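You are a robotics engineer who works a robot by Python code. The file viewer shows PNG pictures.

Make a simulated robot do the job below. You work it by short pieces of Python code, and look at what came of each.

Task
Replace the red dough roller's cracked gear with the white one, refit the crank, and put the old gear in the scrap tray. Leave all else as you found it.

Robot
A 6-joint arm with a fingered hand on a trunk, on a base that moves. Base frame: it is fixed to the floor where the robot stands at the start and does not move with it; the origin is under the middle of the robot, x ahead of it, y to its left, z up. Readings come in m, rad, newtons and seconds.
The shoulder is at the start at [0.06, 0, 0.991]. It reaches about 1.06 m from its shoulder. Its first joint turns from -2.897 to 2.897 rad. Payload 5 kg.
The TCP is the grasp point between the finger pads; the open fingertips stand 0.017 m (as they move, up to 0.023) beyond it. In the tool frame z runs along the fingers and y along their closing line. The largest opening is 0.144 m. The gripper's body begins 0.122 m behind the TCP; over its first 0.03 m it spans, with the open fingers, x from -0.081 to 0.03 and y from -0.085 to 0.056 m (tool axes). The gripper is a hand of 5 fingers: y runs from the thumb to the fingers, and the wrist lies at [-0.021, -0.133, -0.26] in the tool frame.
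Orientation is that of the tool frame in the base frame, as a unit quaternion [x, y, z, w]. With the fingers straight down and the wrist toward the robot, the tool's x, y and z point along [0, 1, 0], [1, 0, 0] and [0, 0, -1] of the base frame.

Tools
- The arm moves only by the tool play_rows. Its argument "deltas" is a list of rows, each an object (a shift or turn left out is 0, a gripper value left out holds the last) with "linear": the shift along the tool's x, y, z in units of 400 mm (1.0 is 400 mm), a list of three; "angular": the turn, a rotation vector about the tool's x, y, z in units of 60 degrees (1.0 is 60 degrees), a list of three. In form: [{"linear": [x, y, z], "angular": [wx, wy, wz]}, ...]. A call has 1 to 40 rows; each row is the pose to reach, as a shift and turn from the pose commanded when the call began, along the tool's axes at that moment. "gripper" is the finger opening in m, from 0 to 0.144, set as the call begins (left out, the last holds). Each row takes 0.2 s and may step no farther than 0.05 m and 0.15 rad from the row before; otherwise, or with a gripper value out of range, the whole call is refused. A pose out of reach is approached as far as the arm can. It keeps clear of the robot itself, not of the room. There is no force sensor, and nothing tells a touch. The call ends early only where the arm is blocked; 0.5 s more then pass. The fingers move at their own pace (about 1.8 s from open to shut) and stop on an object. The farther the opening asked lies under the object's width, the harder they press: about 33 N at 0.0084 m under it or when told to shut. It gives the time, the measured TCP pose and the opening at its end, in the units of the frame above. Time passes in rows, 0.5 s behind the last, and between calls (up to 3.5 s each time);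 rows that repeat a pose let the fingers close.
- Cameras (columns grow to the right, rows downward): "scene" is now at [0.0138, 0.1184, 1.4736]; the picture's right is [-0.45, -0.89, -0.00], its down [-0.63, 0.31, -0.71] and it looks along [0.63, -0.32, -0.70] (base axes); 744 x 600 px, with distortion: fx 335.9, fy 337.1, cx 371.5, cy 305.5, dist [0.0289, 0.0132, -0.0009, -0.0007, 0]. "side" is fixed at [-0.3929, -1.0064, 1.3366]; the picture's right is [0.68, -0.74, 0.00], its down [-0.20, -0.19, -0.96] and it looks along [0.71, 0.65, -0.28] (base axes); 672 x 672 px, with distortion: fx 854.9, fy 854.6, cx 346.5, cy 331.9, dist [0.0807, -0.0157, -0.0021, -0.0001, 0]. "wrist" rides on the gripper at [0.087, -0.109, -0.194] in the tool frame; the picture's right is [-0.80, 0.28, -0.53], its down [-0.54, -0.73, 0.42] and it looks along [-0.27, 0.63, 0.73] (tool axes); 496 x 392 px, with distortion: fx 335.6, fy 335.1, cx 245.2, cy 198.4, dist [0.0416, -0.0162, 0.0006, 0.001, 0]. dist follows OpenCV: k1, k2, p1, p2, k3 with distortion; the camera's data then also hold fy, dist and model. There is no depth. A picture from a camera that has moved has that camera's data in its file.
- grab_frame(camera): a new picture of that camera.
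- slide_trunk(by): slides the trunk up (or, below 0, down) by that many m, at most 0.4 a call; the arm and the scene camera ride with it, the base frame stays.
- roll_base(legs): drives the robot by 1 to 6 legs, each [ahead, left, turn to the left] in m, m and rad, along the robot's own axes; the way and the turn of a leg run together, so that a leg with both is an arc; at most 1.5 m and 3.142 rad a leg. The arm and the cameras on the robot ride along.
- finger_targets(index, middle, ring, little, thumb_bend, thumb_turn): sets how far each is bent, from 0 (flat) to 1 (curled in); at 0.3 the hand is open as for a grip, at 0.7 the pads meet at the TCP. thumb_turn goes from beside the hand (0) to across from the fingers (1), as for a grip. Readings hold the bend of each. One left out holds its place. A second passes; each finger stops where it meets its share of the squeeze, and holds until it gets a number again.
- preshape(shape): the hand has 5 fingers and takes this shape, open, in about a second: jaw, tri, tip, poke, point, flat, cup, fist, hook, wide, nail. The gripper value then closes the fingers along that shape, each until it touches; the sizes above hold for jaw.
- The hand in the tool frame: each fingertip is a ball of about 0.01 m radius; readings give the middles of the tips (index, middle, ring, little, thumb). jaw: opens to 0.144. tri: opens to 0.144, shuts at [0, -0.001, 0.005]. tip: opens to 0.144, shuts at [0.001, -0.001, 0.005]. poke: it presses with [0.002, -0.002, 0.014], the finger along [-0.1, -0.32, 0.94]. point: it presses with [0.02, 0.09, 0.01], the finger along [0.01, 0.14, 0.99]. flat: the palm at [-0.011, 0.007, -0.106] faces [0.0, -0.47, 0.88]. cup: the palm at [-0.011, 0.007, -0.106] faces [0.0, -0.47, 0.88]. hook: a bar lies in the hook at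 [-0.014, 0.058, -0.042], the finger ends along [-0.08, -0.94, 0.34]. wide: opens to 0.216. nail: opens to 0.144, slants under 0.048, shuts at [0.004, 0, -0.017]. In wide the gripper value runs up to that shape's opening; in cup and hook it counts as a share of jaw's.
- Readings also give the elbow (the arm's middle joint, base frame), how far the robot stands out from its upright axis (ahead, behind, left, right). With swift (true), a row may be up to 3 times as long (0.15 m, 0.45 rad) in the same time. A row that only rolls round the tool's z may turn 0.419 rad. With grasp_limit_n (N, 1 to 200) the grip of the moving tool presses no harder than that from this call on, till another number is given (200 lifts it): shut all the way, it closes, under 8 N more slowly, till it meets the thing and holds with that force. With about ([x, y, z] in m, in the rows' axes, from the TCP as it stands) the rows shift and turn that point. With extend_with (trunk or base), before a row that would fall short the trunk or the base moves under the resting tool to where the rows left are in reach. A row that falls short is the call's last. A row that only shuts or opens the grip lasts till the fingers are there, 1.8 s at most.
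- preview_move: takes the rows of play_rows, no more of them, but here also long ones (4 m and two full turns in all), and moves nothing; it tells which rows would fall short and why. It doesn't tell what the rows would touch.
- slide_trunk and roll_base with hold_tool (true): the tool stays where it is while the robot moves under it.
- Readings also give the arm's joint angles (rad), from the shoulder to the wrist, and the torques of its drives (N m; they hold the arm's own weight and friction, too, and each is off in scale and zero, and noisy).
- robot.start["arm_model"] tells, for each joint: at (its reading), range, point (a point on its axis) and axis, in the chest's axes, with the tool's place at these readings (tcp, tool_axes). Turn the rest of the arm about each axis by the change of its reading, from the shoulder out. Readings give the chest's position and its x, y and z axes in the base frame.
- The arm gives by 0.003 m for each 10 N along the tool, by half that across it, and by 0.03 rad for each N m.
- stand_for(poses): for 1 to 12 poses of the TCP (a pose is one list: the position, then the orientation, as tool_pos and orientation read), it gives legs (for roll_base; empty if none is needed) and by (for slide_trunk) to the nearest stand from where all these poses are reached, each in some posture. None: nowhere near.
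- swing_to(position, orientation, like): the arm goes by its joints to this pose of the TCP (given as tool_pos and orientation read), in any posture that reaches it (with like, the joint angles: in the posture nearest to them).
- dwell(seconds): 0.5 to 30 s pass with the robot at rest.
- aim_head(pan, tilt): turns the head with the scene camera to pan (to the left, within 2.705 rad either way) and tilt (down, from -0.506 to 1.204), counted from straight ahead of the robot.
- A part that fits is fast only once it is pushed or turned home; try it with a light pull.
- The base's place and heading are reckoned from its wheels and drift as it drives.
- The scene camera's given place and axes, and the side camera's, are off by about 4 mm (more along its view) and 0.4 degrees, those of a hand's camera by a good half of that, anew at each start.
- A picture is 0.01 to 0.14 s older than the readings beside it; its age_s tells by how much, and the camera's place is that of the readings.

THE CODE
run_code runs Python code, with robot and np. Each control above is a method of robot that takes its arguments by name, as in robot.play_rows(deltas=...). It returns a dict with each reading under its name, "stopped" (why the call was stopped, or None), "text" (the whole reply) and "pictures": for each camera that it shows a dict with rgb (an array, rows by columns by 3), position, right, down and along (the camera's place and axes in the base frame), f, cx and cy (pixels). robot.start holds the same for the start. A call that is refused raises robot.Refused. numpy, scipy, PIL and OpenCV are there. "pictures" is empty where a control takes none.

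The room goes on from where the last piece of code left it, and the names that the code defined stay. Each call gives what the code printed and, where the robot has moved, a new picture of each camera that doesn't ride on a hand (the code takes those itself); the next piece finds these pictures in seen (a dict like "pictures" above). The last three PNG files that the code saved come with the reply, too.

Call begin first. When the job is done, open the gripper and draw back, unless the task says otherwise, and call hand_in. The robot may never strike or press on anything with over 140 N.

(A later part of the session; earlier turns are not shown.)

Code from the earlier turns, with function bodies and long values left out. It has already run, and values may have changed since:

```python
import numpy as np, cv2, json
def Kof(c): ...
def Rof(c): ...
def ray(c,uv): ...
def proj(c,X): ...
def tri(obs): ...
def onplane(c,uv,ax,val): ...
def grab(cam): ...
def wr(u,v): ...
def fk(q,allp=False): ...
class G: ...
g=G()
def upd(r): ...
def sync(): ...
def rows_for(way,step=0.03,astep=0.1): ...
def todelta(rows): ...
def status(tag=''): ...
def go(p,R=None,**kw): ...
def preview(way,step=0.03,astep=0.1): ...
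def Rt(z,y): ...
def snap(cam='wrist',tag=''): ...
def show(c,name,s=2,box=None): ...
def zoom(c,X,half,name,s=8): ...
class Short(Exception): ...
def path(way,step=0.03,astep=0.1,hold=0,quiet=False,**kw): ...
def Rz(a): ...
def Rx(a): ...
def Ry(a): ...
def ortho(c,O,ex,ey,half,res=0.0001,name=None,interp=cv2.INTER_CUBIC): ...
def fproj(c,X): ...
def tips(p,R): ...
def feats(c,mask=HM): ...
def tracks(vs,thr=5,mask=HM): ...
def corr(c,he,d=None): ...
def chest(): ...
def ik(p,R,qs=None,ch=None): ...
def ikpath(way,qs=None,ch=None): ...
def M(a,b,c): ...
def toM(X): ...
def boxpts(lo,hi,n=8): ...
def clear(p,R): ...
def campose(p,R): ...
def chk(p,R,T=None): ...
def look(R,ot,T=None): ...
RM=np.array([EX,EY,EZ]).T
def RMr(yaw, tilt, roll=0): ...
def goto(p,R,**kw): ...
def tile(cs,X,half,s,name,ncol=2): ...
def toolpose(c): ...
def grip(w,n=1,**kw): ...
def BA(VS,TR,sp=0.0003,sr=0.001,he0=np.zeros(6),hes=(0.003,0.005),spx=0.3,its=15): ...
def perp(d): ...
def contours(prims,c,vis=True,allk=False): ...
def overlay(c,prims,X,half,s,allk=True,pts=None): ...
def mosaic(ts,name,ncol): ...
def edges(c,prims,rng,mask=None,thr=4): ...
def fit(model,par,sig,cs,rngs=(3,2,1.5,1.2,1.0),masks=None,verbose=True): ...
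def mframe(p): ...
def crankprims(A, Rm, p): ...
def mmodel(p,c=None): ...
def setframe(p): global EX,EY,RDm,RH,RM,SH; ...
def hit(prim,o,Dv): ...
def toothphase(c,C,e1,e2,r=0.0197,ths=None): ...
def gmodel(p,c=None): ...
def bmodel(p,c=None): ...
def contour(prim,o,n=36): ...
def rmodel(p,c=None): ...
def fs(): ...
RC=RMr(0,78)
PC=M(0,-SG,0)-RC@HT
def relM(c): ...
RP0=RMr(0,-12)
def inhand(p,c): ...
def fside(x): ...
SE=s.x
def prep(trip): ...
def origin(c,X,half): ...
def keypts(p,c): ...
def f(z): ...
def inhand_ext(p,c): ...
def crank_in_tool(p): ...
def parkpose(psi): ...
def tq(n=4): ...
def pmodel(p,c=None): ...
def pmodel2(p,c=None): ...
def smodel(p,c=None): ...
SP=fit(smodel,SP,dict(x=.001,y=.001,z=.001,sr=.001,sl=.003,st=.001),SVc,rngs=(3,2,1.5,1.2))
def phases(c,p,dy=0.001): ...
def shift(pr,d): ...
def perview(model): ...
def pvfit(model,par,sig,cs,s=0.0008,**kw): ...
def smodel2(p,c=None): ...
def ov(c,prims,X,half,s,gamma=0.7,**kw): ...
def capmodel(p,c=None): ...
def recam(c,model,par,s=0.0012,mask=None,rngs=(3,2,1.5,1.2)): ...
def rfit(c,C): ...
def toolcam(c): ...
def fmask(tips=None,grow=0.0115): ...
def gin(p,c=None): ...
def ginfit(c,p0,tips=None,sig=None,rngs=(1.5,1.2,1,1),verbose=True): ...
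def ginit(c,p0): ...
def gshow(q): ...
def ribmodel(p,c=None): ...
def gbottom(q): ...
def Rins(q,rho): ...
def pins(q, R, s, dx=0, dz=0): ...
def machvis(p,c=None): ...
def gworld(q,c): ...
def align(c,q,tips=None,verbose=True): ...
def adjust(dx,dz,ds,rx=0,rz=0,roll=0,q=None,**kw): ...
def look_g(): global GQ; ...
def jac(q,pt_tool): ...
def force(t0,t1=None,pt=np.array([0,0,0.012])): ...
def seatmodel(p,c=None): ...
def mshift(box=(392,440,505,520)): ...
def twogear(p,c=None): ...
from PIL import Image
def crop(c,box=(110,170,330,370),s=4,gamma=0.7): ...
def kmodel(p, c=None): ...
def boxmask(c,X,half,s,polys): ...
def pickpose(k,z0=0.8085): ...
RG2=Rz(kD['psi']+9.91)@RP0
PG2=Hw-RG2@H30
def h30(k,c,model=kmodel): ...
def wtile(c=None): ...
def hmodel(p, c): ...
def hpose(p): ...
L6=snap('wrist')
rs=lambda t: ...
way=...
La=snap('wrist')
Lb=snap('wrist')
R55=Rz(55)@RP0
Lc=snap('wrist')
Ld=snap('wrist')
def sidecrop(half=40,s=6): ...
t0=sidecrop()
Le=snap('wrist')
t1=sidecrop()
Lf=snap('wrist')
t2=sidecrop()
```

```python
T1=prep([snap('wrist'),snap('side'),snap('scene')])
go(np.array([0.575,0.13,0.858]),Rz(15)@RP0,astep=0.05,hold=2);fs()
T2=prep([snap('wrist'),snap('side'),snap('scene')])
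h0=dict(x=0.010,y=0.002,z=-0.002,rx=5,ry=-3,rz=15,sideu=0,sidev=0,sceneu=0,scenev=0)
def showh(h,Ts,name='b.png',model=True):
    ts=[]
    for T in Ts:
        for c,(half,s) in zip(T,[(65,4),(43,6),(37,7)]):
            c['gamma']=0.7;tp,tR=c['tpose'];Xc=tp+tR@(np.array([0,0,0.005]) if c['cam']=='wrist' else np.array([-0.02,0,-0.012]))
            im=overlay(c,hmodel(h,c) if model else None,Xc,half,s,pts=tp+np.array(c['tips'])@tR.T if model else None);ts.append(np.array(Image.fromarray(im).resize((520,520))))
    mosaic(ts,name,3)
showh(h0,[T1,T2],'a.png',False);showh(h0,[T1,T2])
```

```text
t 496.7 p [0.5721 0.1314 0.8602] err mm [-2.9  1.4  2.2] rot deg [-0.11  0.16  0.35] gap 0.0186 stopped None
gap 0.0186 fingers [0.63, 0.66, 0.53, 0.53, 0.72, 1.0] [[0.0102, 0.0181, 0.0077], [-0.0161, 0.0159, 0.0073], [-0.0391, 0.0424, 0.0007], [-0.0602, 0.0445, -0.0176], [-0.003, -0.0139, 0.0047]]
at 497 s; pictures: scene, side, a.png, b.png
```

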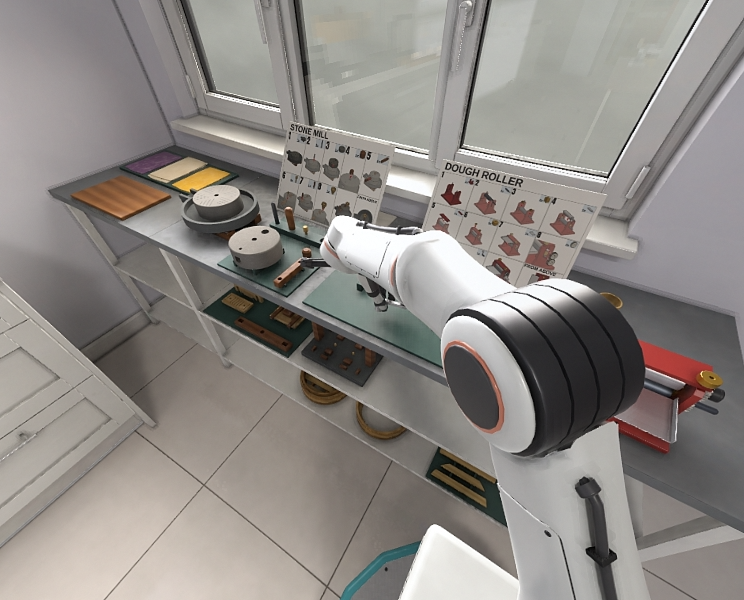

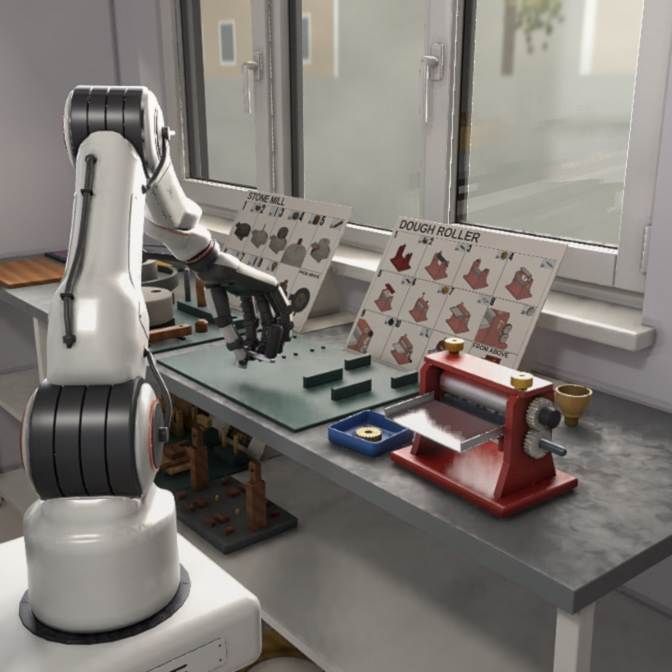

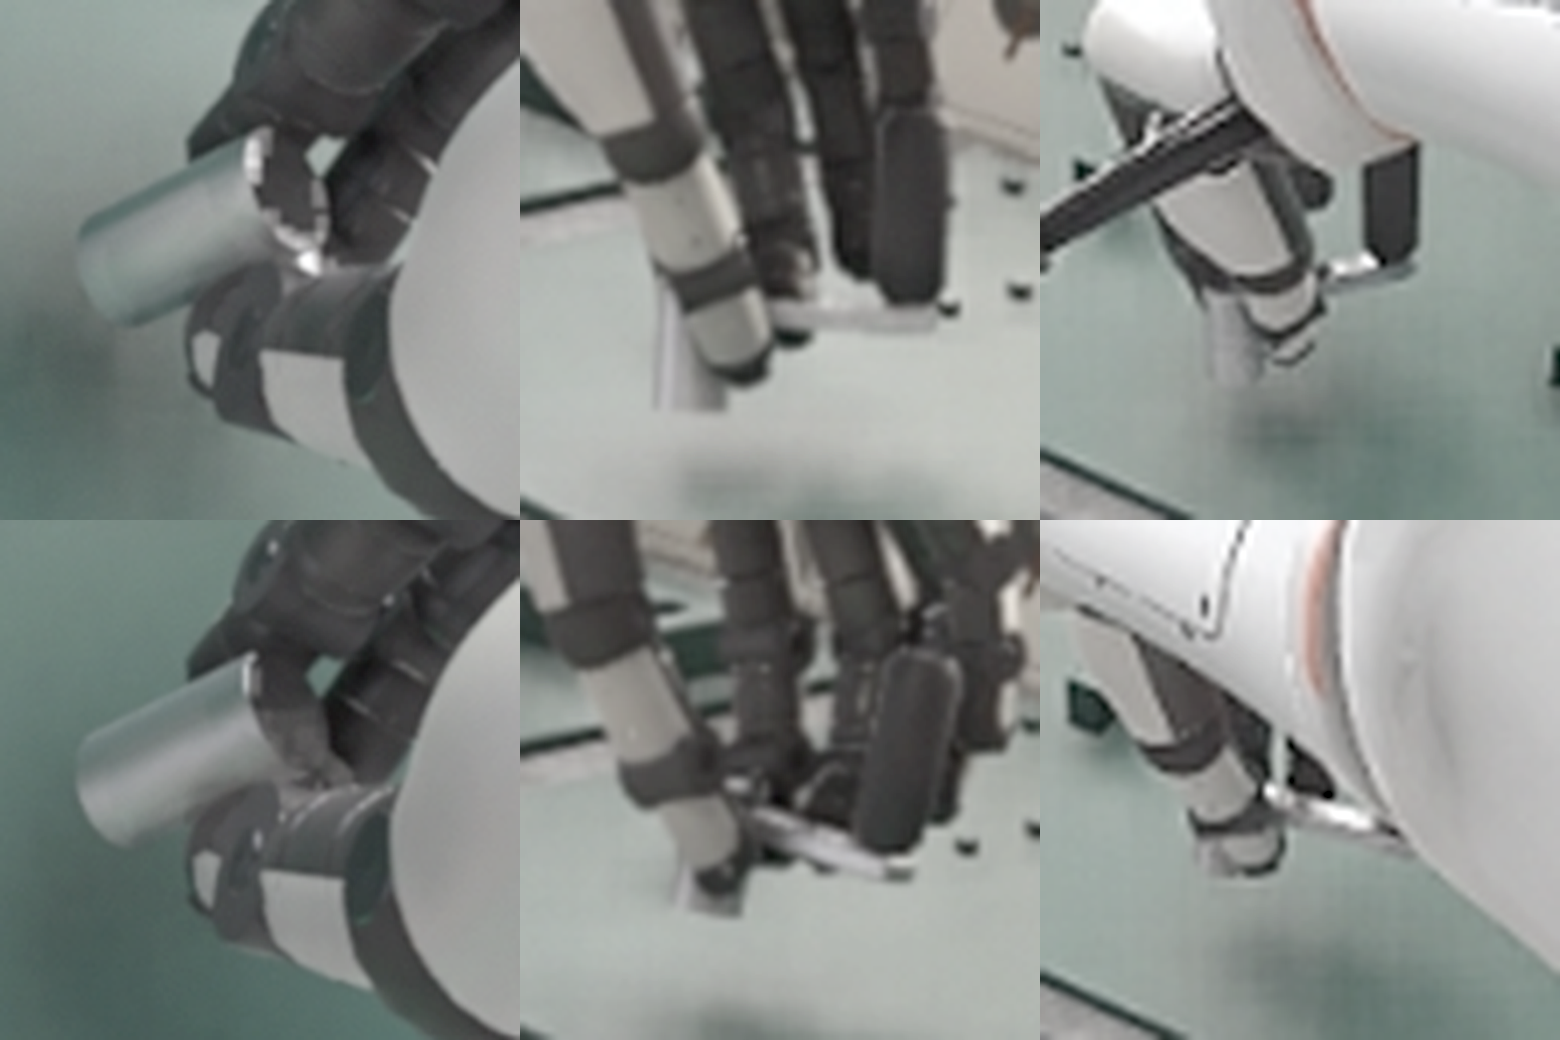

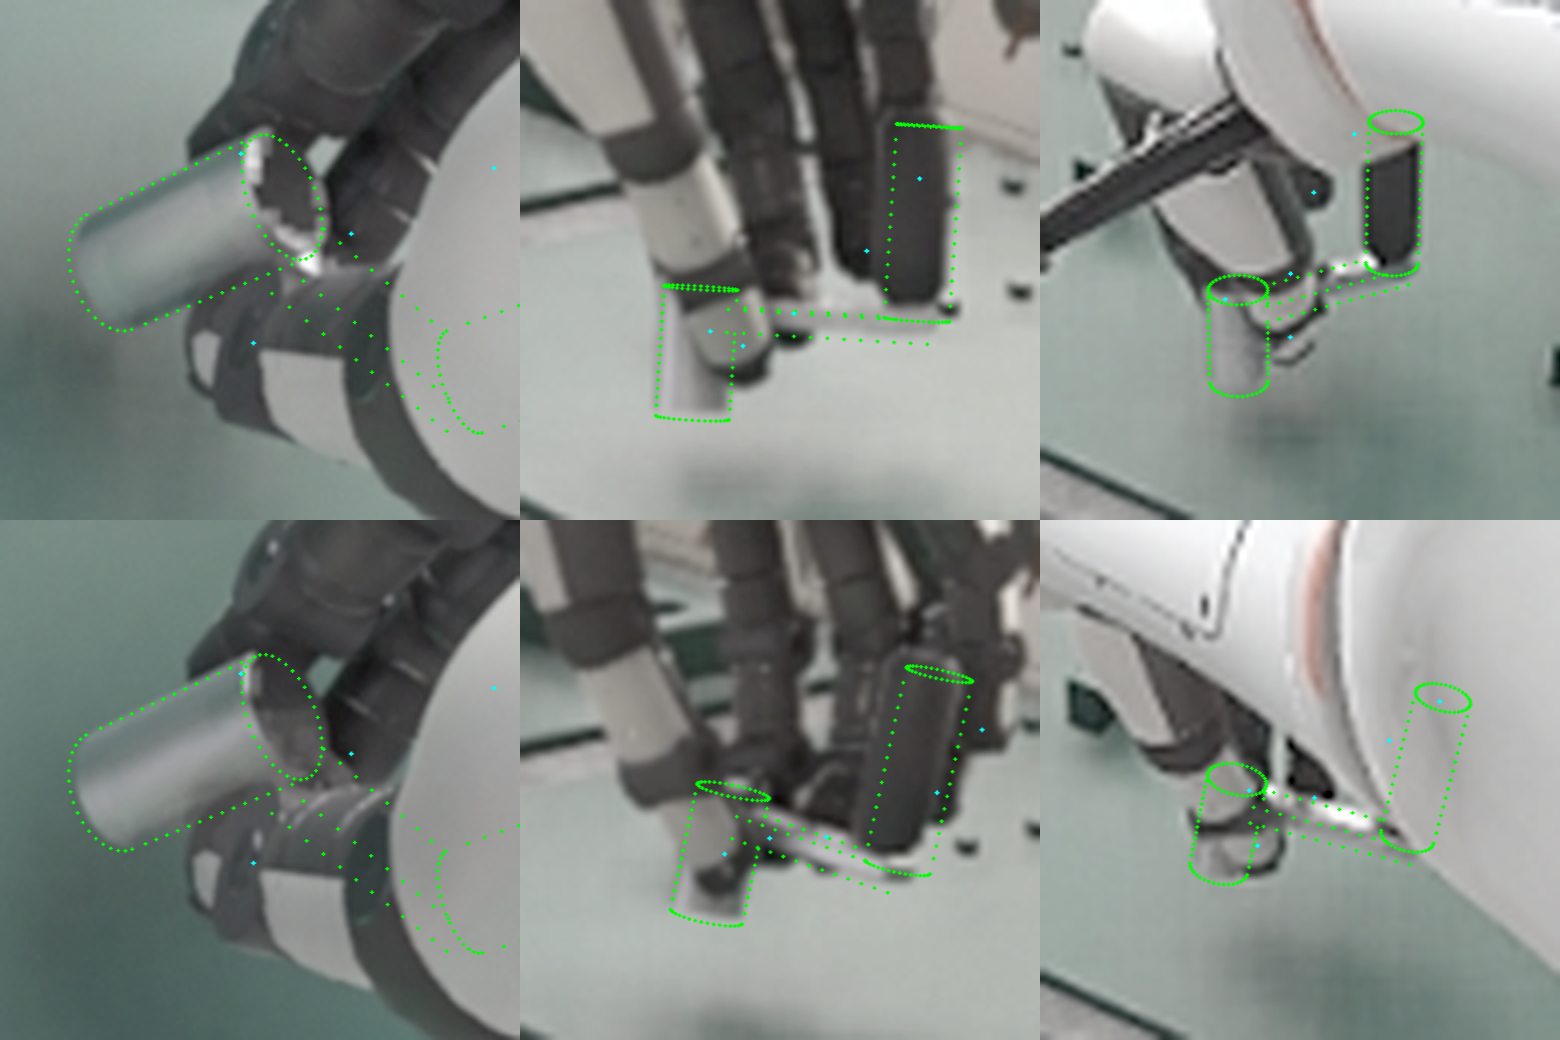

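```python
def hubmask(c):
    # wrist picture: keep only the part of the hub's outline that the fingers don't cover
    m=np.zeros((392,496),np.uint8);cv2.fillPoly(m,[np.array([[170,230],[262,225],[266,262],[258,275],[232,274],[218,290],[205,310],[170,310]],np.int32)],255);return m
hw=dict(x=0.002,y=0.002,z=0.0005,rx=3,ry=0.01,rz=3)
def hubfit(c=None,h=None,verbose=True):
    c=prep([snap('wrist')])[0] if c is None else c
    return fit(lambda p,cc:hmodel(p,cc)[:1],h,hw,[c],masks=[hubmask(c)],rngs=(2.5,2,1.5,1.2,1.0),verbose=verbose),c
h0.update(z=-0.0035,x=0.0095,y=0.002,rx=4)
hA,cA=hubfit(T1[0],h0);hB,cB=hubfit(T2[0],h0)
res=[]
for k in range(2):
    path([(np.array([0.56,0.16,0.865]),Rz(50)@RP0),(np.array([0.575,0.10,0.858]),Rz(35)@RP0),(np.array([0.56,0.16,0.862]),Rz(20)@RP0),(np.array([0.575,0.13,0.858]),Rz(50)@RP0)],step=0.02,astep=0.07,hold=1);fs()
    res.append(hubfit(h=h0))
ts=[]
for h,c in [(hA,cA),(hB,cB)]+res:
    c['gamma']=0.7;ts.append(overlay(c,hmodel(h,c)[:1],c['tpose'][0]+c['tpose'][1]@np.array([0.005,0,0.005]),65,5))
mosaic(ts,'a.png',2)
```

```text
{'x': (np.float64(0.01), 0.0002), 'y': (np.float64(0.0028), 0.0002), 'z': (np.float64(-0.0034), 0.0004), 'rx': (np.float64(2.9761), 0.283), 'ry': (np.float64(-3.0), 0.01), 'rz': (np.float64(15.3477), 0.3031)} n [68] med px 0.16
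{'x': (np.float64(0.0098), 0.0002), 'y': (np.float64(0.003), 0.0002), 'z': (np.float64(-0.0033), 0.0004), 'rx': (np.float64(4.704), 0.3285), 'ry': (np.float64(-3.0), 0.01), 'rz': (np.float64(15.6991), 0.2857)} n [61] med px 0.15
 t 502.3 p [0.5744 0.1294 0.8599] err mm [-0.6 -0.6  1.9] rot deg [0.07 0.21 0.33] gap 0.0185 stopped None
gap 0.0185 fingers [0.63, 0.66, 0.53, 0.53, 0.72, 1.0] [[0.0102, 0.0181, 0.0077], [-0.0166, 0.0152, 0.0068], [-0.0391, 0.0424, 0.0007], [-0.0602, 0.0445, -0.0176], [-0.003, -0.0139, 0.0047]]
{'x': (np.float64(0.0094), 0.0002), 'y': (np.float64(0.0031), 0.0003), 'z': (np.float64(-0.0031), 0.0005), 'rx': (np.float64(4.6514), 0.3045), 'ry': (np.float64(-3.0), 0.01), 'rz': (np.float64(16.8527), 0.2909)} n [66] med px 0.22
 t 506.4 p [0.5745 0.129  0.8597] err mm [-0.5 -1.   1.7] rot deg [-0.    0.23 -0.04] gap 0.0185 stopped None
gap 0.0185 fingers [0.63, 0.66, 0.53, 0.53, 0.72, 1.0] [[0.0102, 0.0181, 0.0077], [-0.0166, 0.0152, 0.0068], [-0.0391, 0.0424, 0.0007], [-0.0602, 0.0445, -0.0176], [-0.003, -0.0139, 0.0047]]
{'x': (np.float64(0.0094), 0.0002), 'y': (np.float64(0.0031), 0.0002), 'z': (np.float64(-0.0033), 0.0004), 'rx': (np.float64(5.0156), 0.3091), 'ry': (np.float64(-3.0), 0.01), 'rz': (np.float64(17.2573), 0.3073)} n [67] med px 0.24
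at 506 s; pictures: scene, side, a.png
```

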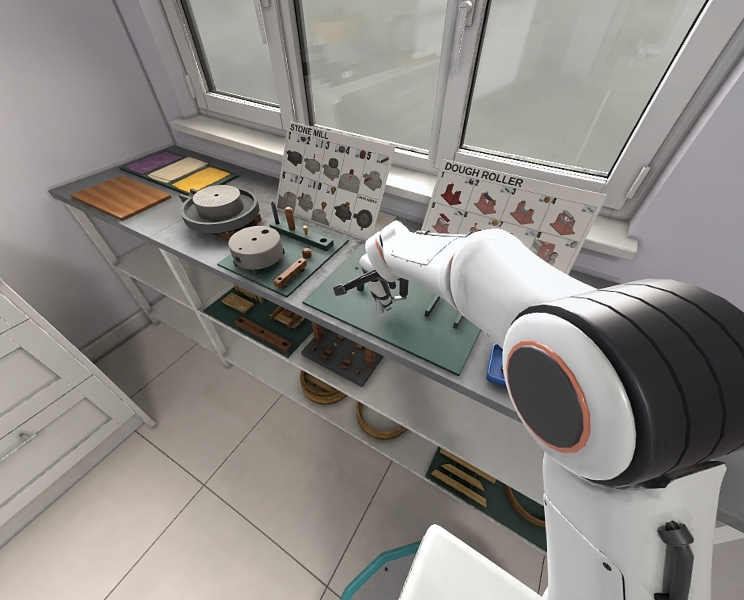

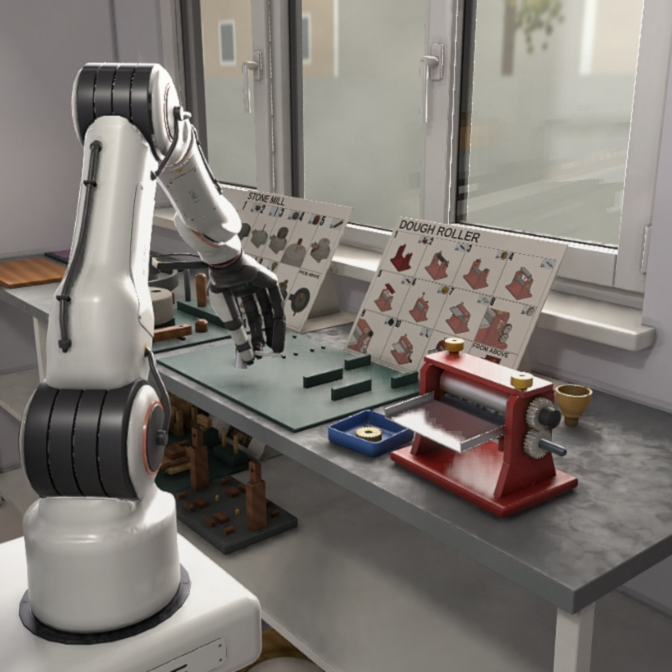

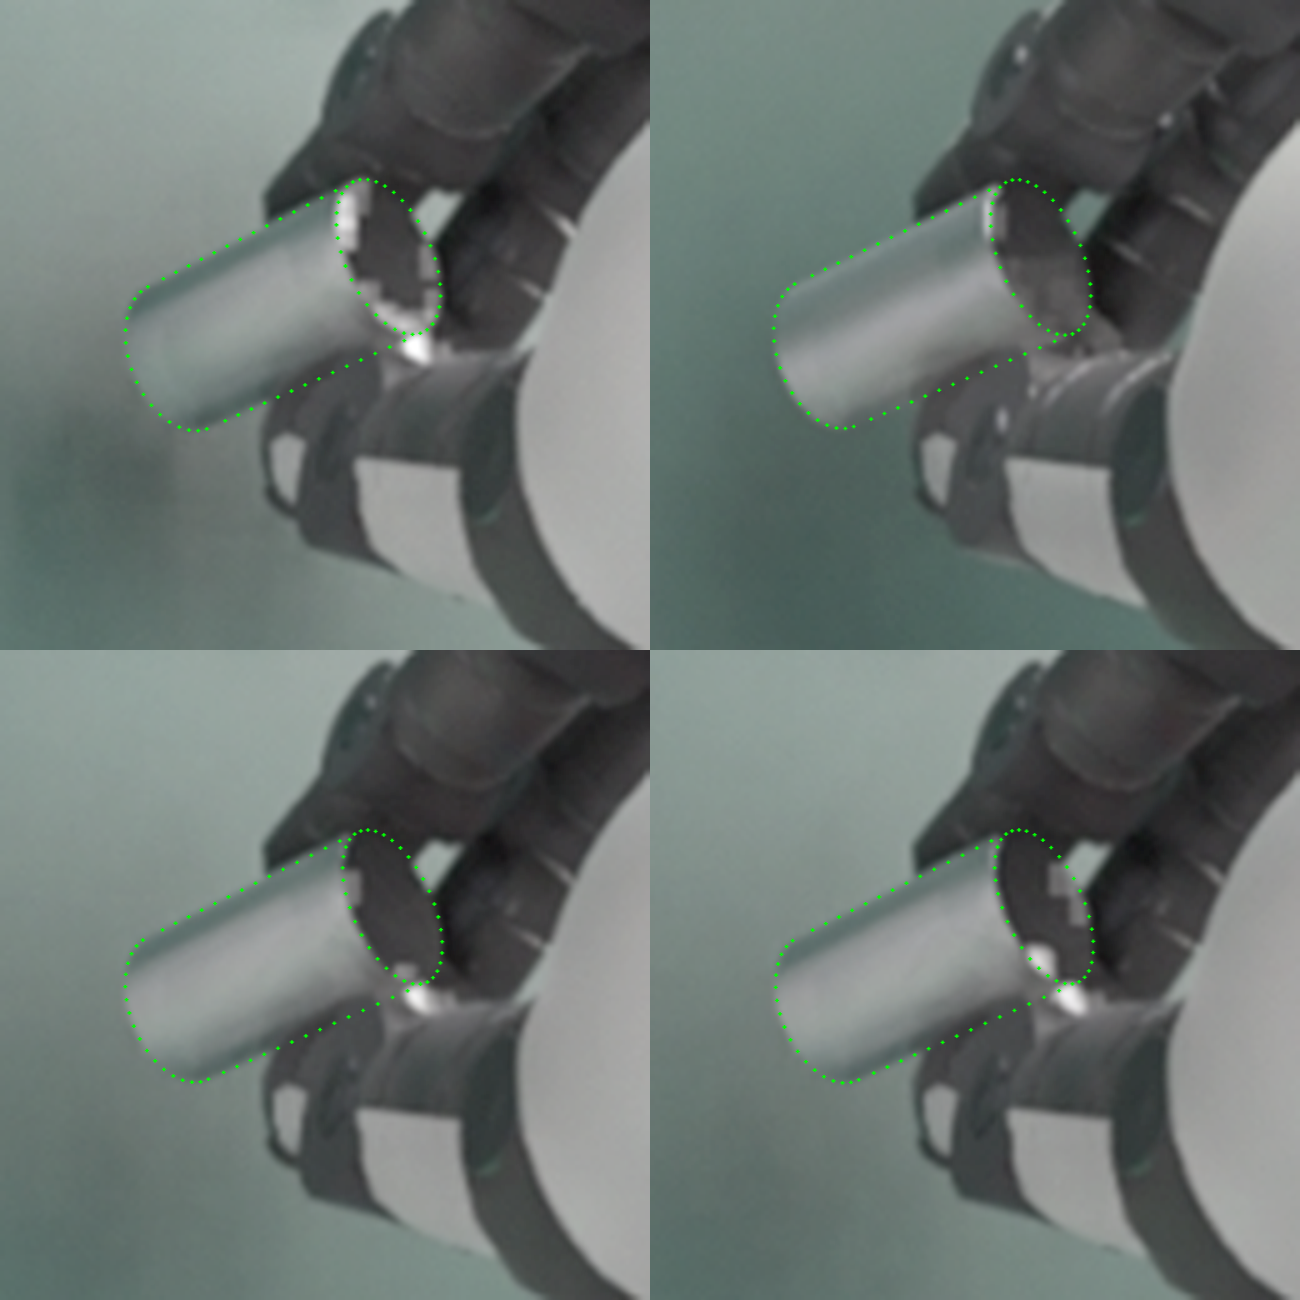

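```python
hC=res[-1][0]
def inspose(h,a=0,b=0,c=0,roll=0):
    A_,R_=hpose(h);R=RM@Ry(roll)@R_.T;return M(a,b,c)-R@A_,R
A_,R_=hpose(hC);print('A',A_,'axis',R_[:,1])
print('tips in crank frame (EX,EY,EZ) mm',np.round([(R_.T@(np.array(t)-A_))*1000 for t in g.r['fingertips']],1))
for nm,t in [('wrist',[-0.021,-0.133,-0.26]),('cam',[0.087,-0.109,-0.194]),('palm low',[-0.082,0.0,-0.10]),('palm low2',[-0.082,0.05,-0.08]),('little',[-0.072,0.045,-0.018]),('thumbnail',[-0.003,-0.022,0.020])]:
    print(nm,np.round(R_.T@(np.array(t)-A_)*1000,1))
Pi,Ri=inspose(hC);print(Pi,Ri)
print(clear(Pi,Ri),clear(PC,RC))
way=[(np.array([0.575,0.13,0.93]),Rz(50)@RP0),(np.array([0.58,0,1.04]),Rz(45)@RP0),(np.array([0.55,-0.25,1.10]),Rz(20)@RP0),(np.array([0.53,-0.52,1.10]),RP0),(inspose(hC,0,-0.11,0.12)[0],Ri),inspose(hC,0,-0.11,0.03),inspose(hC,0,-0.05,0),inspose(hC)]
ikpath(way)
```

```text
A [ 0.0177 -0.0058  0.0241] axis [ 0.2795 -0.2967  0.9132]
tips in crank frame (EX,EY,EZ) mm [[ 17.3 -24.2  -3.3]
 [ 10.7 -31.6 -28.4]
 [ 31.9 -51.6 -49.2]
 [ 26.1 -74.8 -63.8]
 [-15.8 -21.1 -13.3]]
wrist [-202.8 -232.5   56.8]
cam [-147.4 -149.2  138. ]
palm low [ -41.4 -142.9  -57. ]
palm low2 [  11.7 -139.5  -65.6]
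little [ 24.9 -78.6 -74.9]
thumbnail [-19.4  -4.7 -17.6]
[ 0.5198 -0.5267  0.8737] [[ 0.1828  0.8884  0.4212]
 [ 0.2517 -0.4564  0.8534]
 [ 0.9504 -0.05   -0.3071]]
{'bench': 0.0, 'mach': 0.002, 'hub': 0.0, 'handle': 0.0, 'board': 0.254, 'wall': 0.276, 'funnel': 0.195, 'top': 0.0, 'feed': 0.0} {'bench': 0.001, 'mach': 0.025, 'hub': 0.0, 'handle': 0.0, 'board': 0.227, 'wall': 0.279, 'funnel': 0.179, 'top': 0.005, 'feed': 0.025}
[0.575 0.13  0.93 ] q [-0.83  0.35  0.    1.6  -0.47  0.63 -0.04] e 0.0000  min|q6| 0.54 elbow [ 0.15 -0.18  1.31] wrist [0.45 0.07 1.19]
[0.58 0.   1.04] q [-0.64  0.11  0.    1.65 -0.36  0.83 -0.33] e 0.0000  min|q6| 0.67 elbow [ 0.09 -0.24  1.34] wrist [ 0.45 -0.05  1.3 ]
[ 0.55 -0.25  1.1 ] q [-0.25 -0.16  0.    1.8  -0.42  0.99 -0.34] e 0.0000  min|q6| 0.85 elbow [ 0.   -0.28  1.35] wrist [ 0.41 -0.24  1.36]
[ 0.53 -0.52  1.1 ] q [ 0.3  -0.08  0.    1.71 -0.25  0.97 -0.61] e 0.0000  min|q6| 0.97 elbow [ 0.03 -0.29  1.35] wrist [ 0.4  -0.46  1.36]
[ 0.501 -0.635  0.994] q [ 0.98  0.56  0.    1.64  0.84  1.68 -1.27] e 0.0000  min|q6| 1.00 elbow [ 0.12 -0.48  1.27] wrist [ 0.27 -0.8   1.06]
[ 0.501 -0.635  0.904] q [ 0.98  0.71  0.    1.65  0.89  1.64 -1.41] e 0.0000  min|q6| 1.64 elbow [ 0.13 -0.52  1.23] wrist [ 0.27 -0.8   0.97]
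[ 0.511 -0.576  0.874] q [ 0.91  0.67  0.    1.83  1.    1.56 -1.51] e 0.0000  min|q6| 1.56 elbow [ 0.14 -0.5   1.24] wrist [ 0.28 -0.74  0.94]
[ 0.52  -0.527  0.874] q [ 0.85  0.6   0.    1.96  1.09  1.5  -1.55] e 0.0000  min|q6| 1.50 elbow [ 0.15 -0.48  1.26] wrist [ 0.29 -0.69  0.94]
at 506 s; pictures: none, as the robot has not moved
```

```python
path(way[:4],step=0.018,astep=0.05,hold=1);fs()
hD,cD=hubfit(h=hC)
upd(robot.aim_head(pan=-0.3,tilt=0.85))
path([(inspose(hC,0,-0.09,0.13)[0],Ri),inspose(hC,0,-0.08,0.04)],step=0.012,astep=0.05,hold=2);fs()
T3=prep([snap('wrist'),snap('side'),snap('scene')])
hE,cE=hubfit(T3[0],hC)
showh(hE,[T3],'a.png',False);showh(hE,[T3])
Image.fromarray(T3[0]['rgb']).resize((992,784),Image.LANCZOS).save('w.png')
```

```text
t 517.3 p [ 0.529  -0.5218  1.1006] err mm [-1.  -1.8  0.6] rot deg [-0.05  0.11  0.03] gap 0.0185 stopped None
gap 0.0185 fingers [0.63, 0.66, 0.53, 0.53, 0.72, 1.0] [[0.0102, 0.0181, 0.0077], [-0.0166, 0.0152, 0.0068], [-0.0391, 0.0424, 0.0007], [-0.0602, 0.0445, -0.0176], [-0.0041, -0.0124, 0.0049]]
{'x': (np.float64(0.0094), 0.0002), 'y': (np.float64(0.0034), 0.0004), 'z': (np.float64(-0.0044), 0.0006), 'rx': (np.float64(4.3335), 0.3564), 'ry': (np.float64(-3.0), 0.01), 'rz': (np.float64(18.5785), 0.4606)} n [59] med px 0.16
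 t 528.1 p [ 0.5057 -0.6047  0.9156] err mm [-0.4  0.8  1.9] rot deg [0.12 0.28 0.11] gap 0.0173 stopped None
gap 0.0173 fingers [0.64, 0.66, 0.53, 0.53, 0.72, 1.0] [[0.0101, 0.0168, 0.0083], [-0.0166, 0.0152, 0.0068], [-0.0391, 0.0424, 0.0007], [-0.0602, 0.0445, -0.0176], [-0.0036, -0.0123, 0.0056]]
{'x': (np.float64(0.009), 0.0003), 'y': (np.float64(0.0032), 0.0004), 'z': (np.float64(-0.0055), 0.0007), 'rx': (np.float64(4.7725), 0.4403), 'ry': (np.float64(-3.0), 0.01), 'rz': (np.float64(15.9643), 0.5437)} n [56] med px 0.15
at 528 s; pictures: scene, side, a.png, b.png, w.png
```

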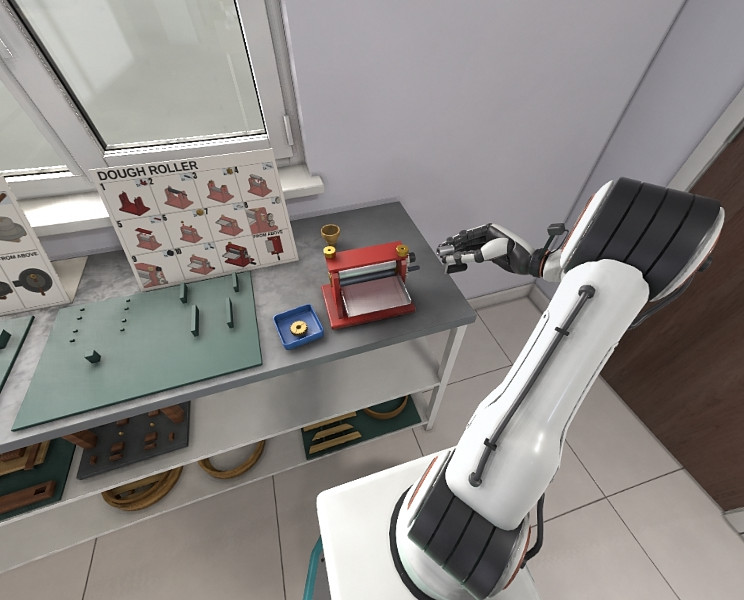

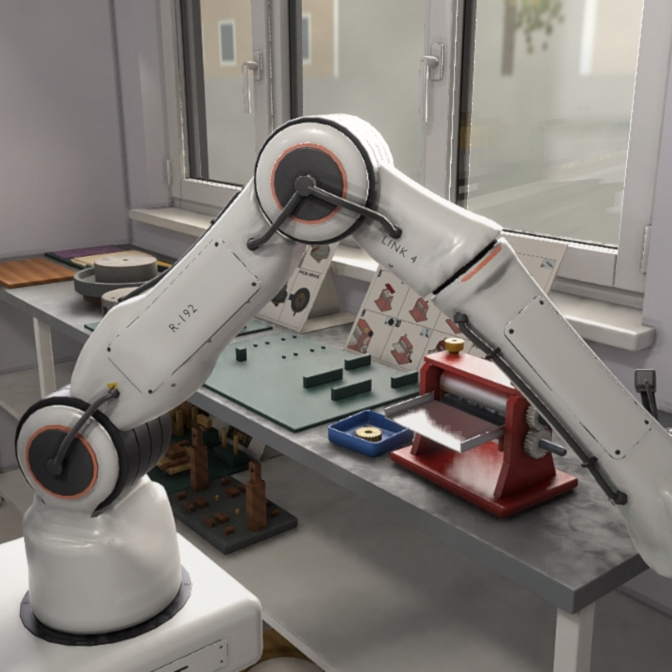

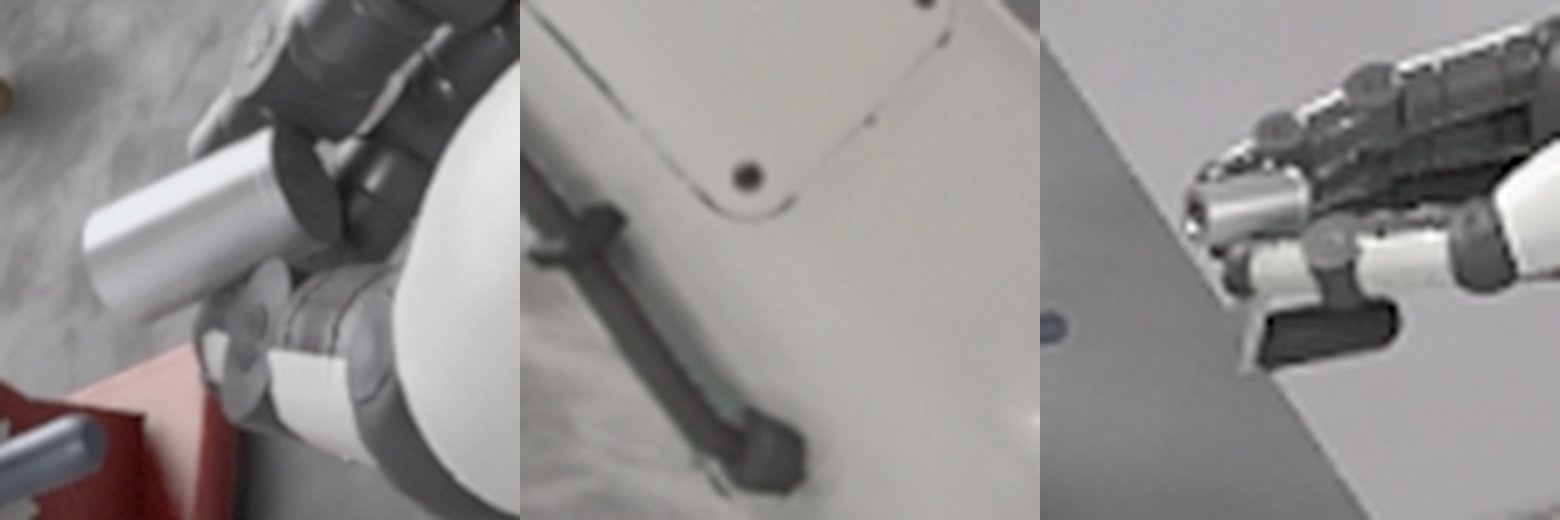

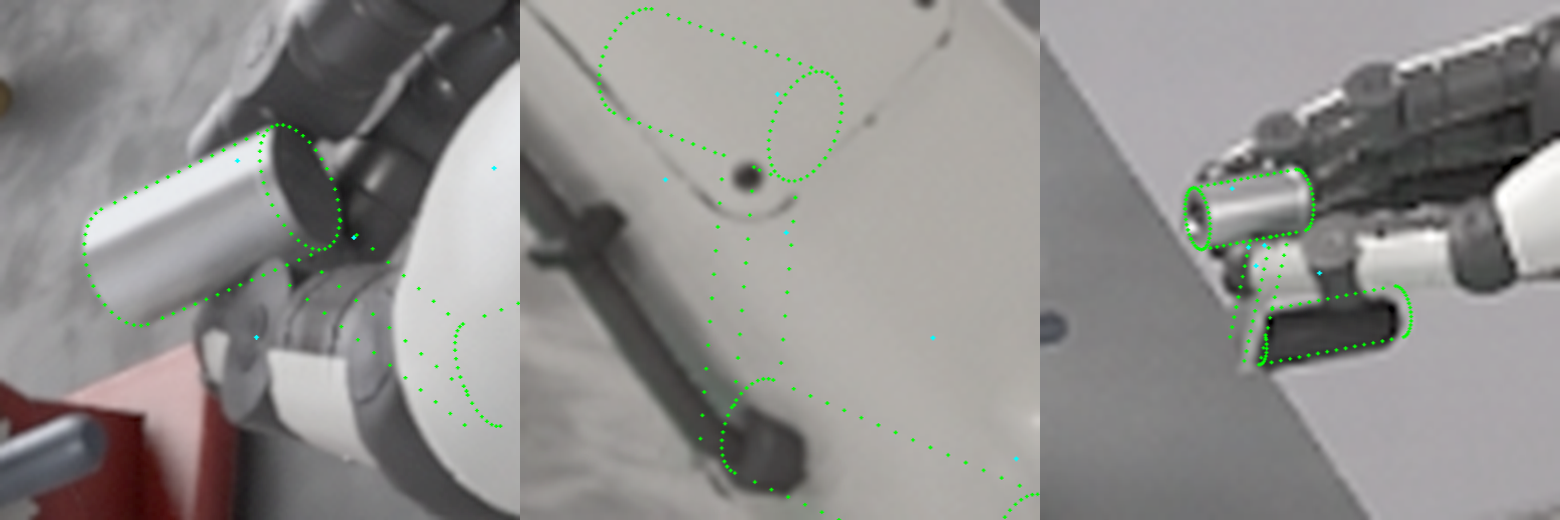

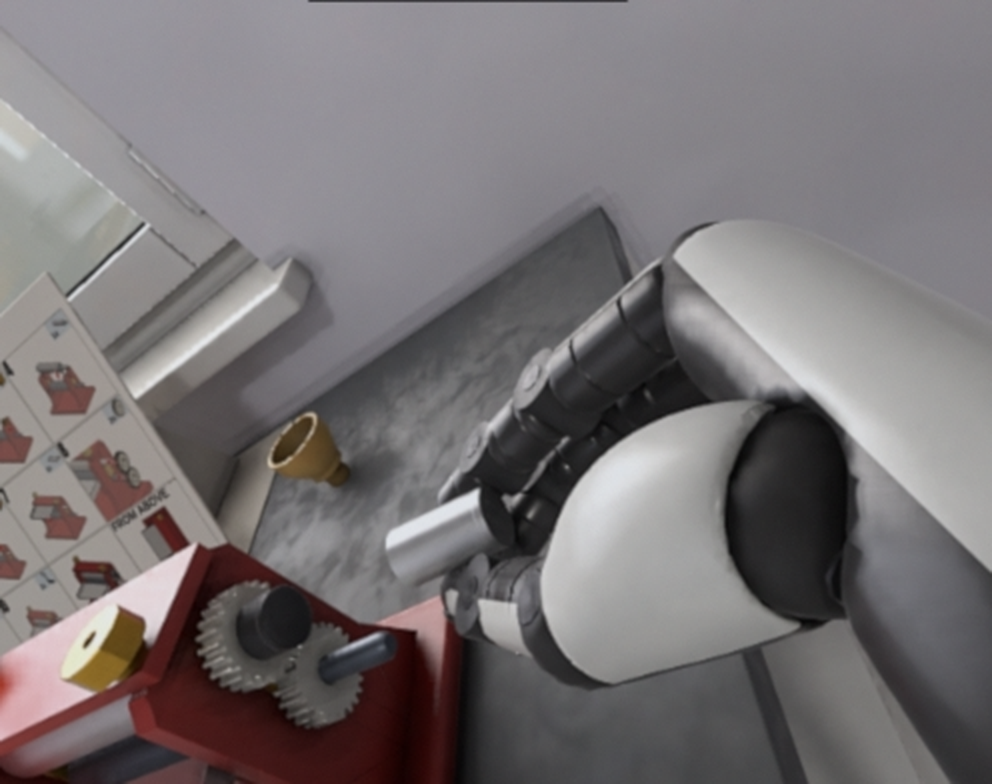

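```python
print(SP)
c=T3[0];c['gamma']=0.8
hF=fit(lambda p,cc:hmodel(p,cc)[:1],{**hE,'rz':20,'rx':8,'z':-0.004},hw,[c],masks=[hubmask(c)],rngs=(1.5,1.2,1.0))
Xc=c['tpose'][0]+c['tpose'][1]@np.array([0.012,0,0.005])
mosaic([overlay(c,None,Xc,45,8),overlay(c,hmodel(hF,c)[:1],Xc,45,8)],'a.png',2)
```

```text
{'x': 0.5281, 'y': -0.499, 'z': 0.8834, 'yaw': -9.912106853415803, 'pitch': 0.0, 'hl': 0.03905800739173978, 'hr': 0.010932272476646679, 'a0': 0.02662208380454824, 'at': 0.0068561047109545895, 'aw': 0.013766528673439207, 'R': 0.06507802854447535, 'he': 0.092, 'hdr': 0.010533311416781328, 'cd': 0.0392, 'cx': -0.00011611275139022531, 'cl': 0.016698468562100097, 'cr': 0.012121384170707851, 'gt': 0.012, 'gr': 0.021, 'ca': -0.6127819672958447, 'sr': 0.005979103536762795, 'sl': 0.03646083873524375, 'st': 0.0038155742180687796, 'gf': 0.0002197346894398719, 'phu': 0.0, 'phl': 0.0}
{'x': (np.float64(0.0093), 0.0003), 'y': (np.float64(0.003), 0.0005), 'z': (np.float64(-0.0049), 0.0008), 'rx': (np.float64(3.0804), 0.5497), 'ry': (np.float64(-3.0), 0.01), 'rz': (np.float64(14.0607), 0.6358)} n [51] med px 0.15
at 528 s; pictures: a.png
```

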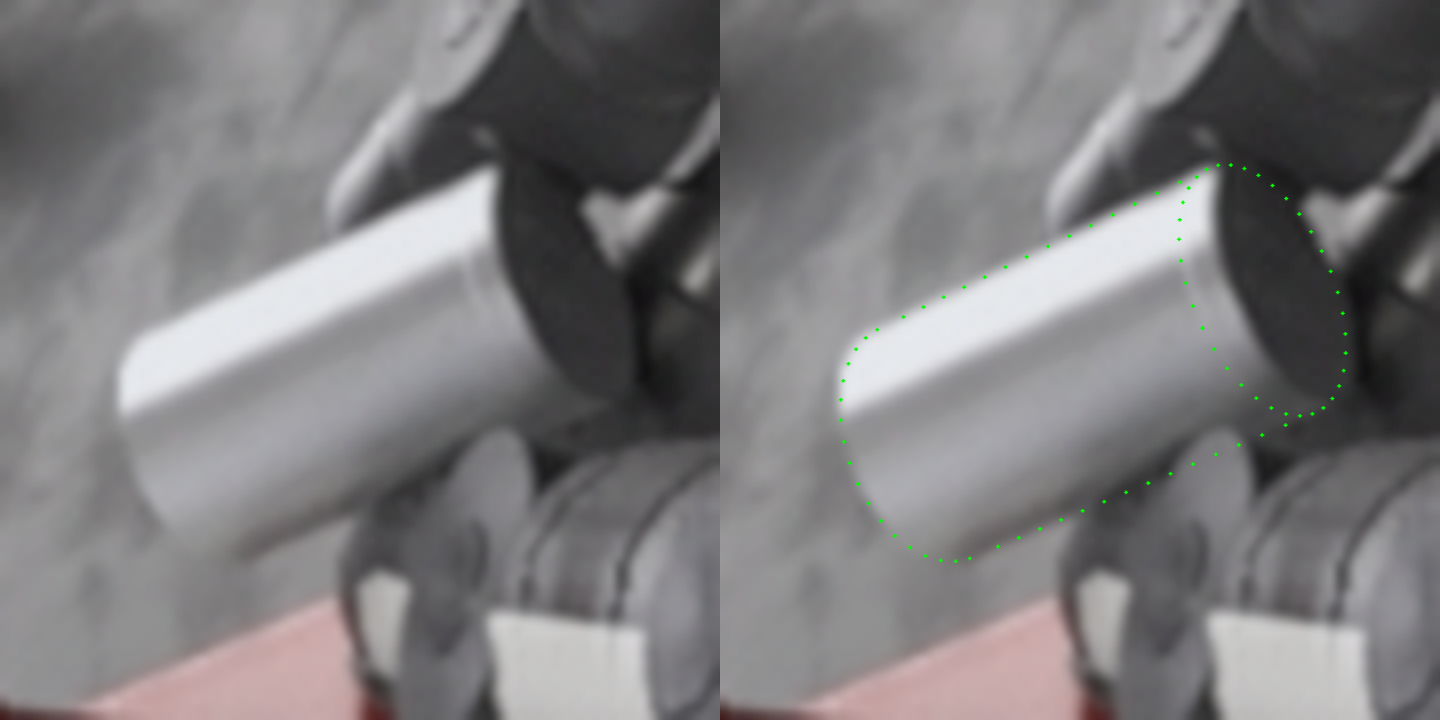

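```python
def hubmask(c):
    m=np.zeros((392,496),np.uint8);cv2.fillPoly(m,[np.array([[170,230],[262,225],[266,262],[258,278],[246,276],[222,280],[218,290],[205,310],[170,310]],np.int32)],255);return m
ts=[]
for rz0,rx0 in [(21,9),(24,12)]:
    hF=fit(lambda p,cc:hmodel(p,cc)[:1],{**hE,'rz':rz0,'rx':rx0,'z':-0.004,'x':0.0085,'y':0.0037},hw,[c],masks=[hubmask(c)],rngs=(3,2,1.5,1.2,1.0))
    ts.append(overlay(c,hmodel(hF,c)[:1],Xc,45,8))
s_=T3[2];s_['gamma']=0.7;Xs=s_['tpose'][0]+s_['tpose'][1]@np.array([-0.01,0,0.0])
ts+= [overlay(s_,None,Xs,24,15),overlay(s_,hmodel(hF,s_),Xs,24,15)]
mosaic(ts,'a.png',2)
```

```text
{'x': (np.float64(0.0079), 0.0002), 'y': (np.float64(0.0046), 0.0002), 'z': (np.float64(-0.0042), 0.0004), 'rx': (np.float64(8.946), 0.2946), 'ry': (np.float64(-3.0), 0.01), 'rz': (np.float64(20.4508), 0.3036)} n [64] med px 0.1
{'x': (np.float64(0.0079), 0.0002), 'y': (np.float64(0.0046), 0.0002), 'z': (np.float64(-0.0042), 0.0004), 'rx': (np.float64(8.9391), 0.2959), 'ry': (np.float64(-3.0), 0.01), 'rz': (np.float64(20.4522), 0.3041)} n [64] med px 0.11
at 528 s; pictures: a.png
```

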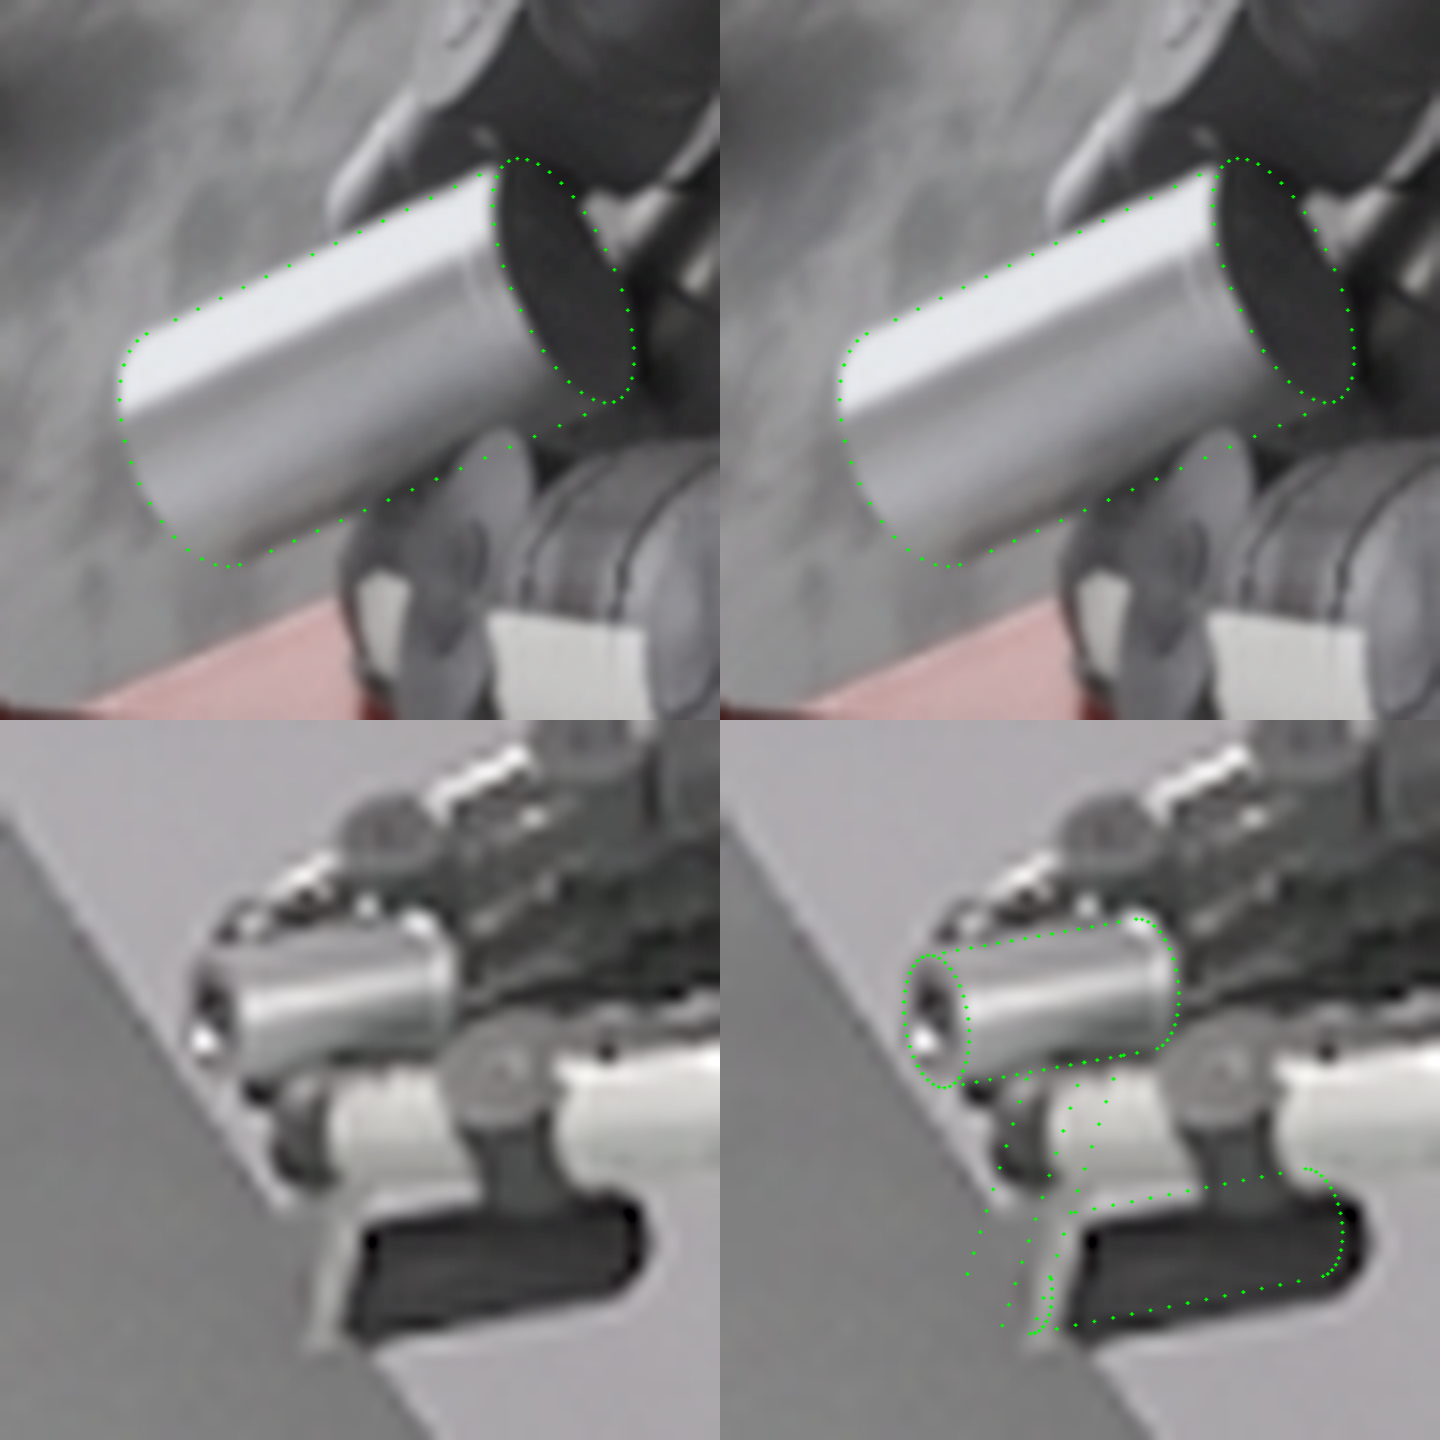

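```python
def thumbocc(c):
    # mask out the thumb in the head picture
    tp,tR=c['tpose'];t=np.array(c['tips'][4]);m=np.full(c['rgb'].shape[:2],255,np.uint8)
    for s in np.linspace(-0.2,1,12):
        u,v=fproj(c,tp+tR@(t+s*np.array([0.003,-0.030,-0.05])))[0];cv2.circle(m,(int(round(u)),int(round(v))),4,0,-1)
    return m
def jfit(T,h,su=0.002):
    w_,s_=T[0],T[-1]
    mod=lambda p,cc:(hmodel(p,cc)[:1] if cc['cam']=='wrist' else [hmodel(p,cc)[0],hmodel(p,cc)[2][:4]+('bs',)])
    return fit(mod,h,dict(x=0.002,y=0.002,z=0.0008,rx=3,ry=4,rz=3,sceneu=su,scenev=su),[w_,s_],masks=[hubmask(w_),thumbocc(s_)],rngs=(2.5,2,1.5,1.2,1.0))
hG=jfit(T3,{**hF,'ry':2})
A_,R_=hpose(hG);print('A',A_,'axis',R_[:,1])
print('tips in crank frame (EX,EY,EZ) mm',np.round([(R_.T@(np.array(t)-A_))*1000 for t in g.r['fingertips']],1))
for nm,t in [('wrist',[-0.021,-0.133,-0.26]),('cam',[0.087,-0.109,-0.194]),('palm low',[-0.082,0.0,-0.10]),('little',[-0.072,0.045,-0.018]),('thumbnail',[-0.003,-0.020,0.020])]:
    print(nm,np.round(R_.T@(np.array(t)-A_)*1000,1))
ikpath([inspose(hG,0,-0.065,0.02),inspose(hG,0,-0.052,0.0),inspose(hG)])
mosaic([overlay(s_,hmodel(hG,s_),Xs,24,15)],'a.png',1)
```

```text
{'x': (np.float64(0.0082), 0.0002), 'y': (np.float64(0.0043), 0.0003), 'z': (np.float64(-0.0048), 0.0005), 'rx': (np.float64(8.3022), 0.2447), 'ry': (np.float64(1.5554), 0.5148), 'rz': (np.float64(20.0409), 0.2856), 'sceneu': (np.float64(-0.0004), 0.0006), 'scenev': (np.float64(0.0003), 0.0003)} n [63, 101] med px 0.22
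A [ 0.018  -0.0059  0.0216] axis [ 0.326  -0.3427  0.8811]
tips in crank frame (EX,EY,EZ) mm [[ 16.2 -22.1  -2.3]
 [ 11.7 -31.6 -27. ]
 [ 33.2 -53.6 -45.4]
 [ 27.1 -77.3 -59. ]
 [-13.3 -19.  -15. ]]
wrist [-216.1 -217.3   55.3]
cam [-161.6 -132.2  135.2]
palm low [ -44.  -141.8  -52.8]
little [ 26.3 -81.7 -70. ]
thumbnail [-15.7  -3.4 -19.5]
[ 0.509 -0.589  0.894] q [ 0.93  0.61  0.    1.87  1.06  1.54 -1.57] e 0.0000  min|q6| 1.54 elbow [ 0.13 -0.49  1.26] wrist [ 0.27 -0.74  0.96]
[ 0.511 -0.576  0.874] q [ 0.91  0.63  0.    1.9   1.09  1.52 -1.62] e 0.0000  min|q6| 1.52 elbow [ 0.14 -0.49  1.25] wrist [ 0.27 -0.73  0.94]
[ 0.52  -0.525  0.874] q [ 0.84  0.56  0.    2.03  1.19  1.47 -1.66] e 0.0000  min|q6| 1.47 elbow [ 0.14 -0.47  1.27] wrist [ 0.28 -0.68  0.94]
at 528 s; pictures: a.png
```

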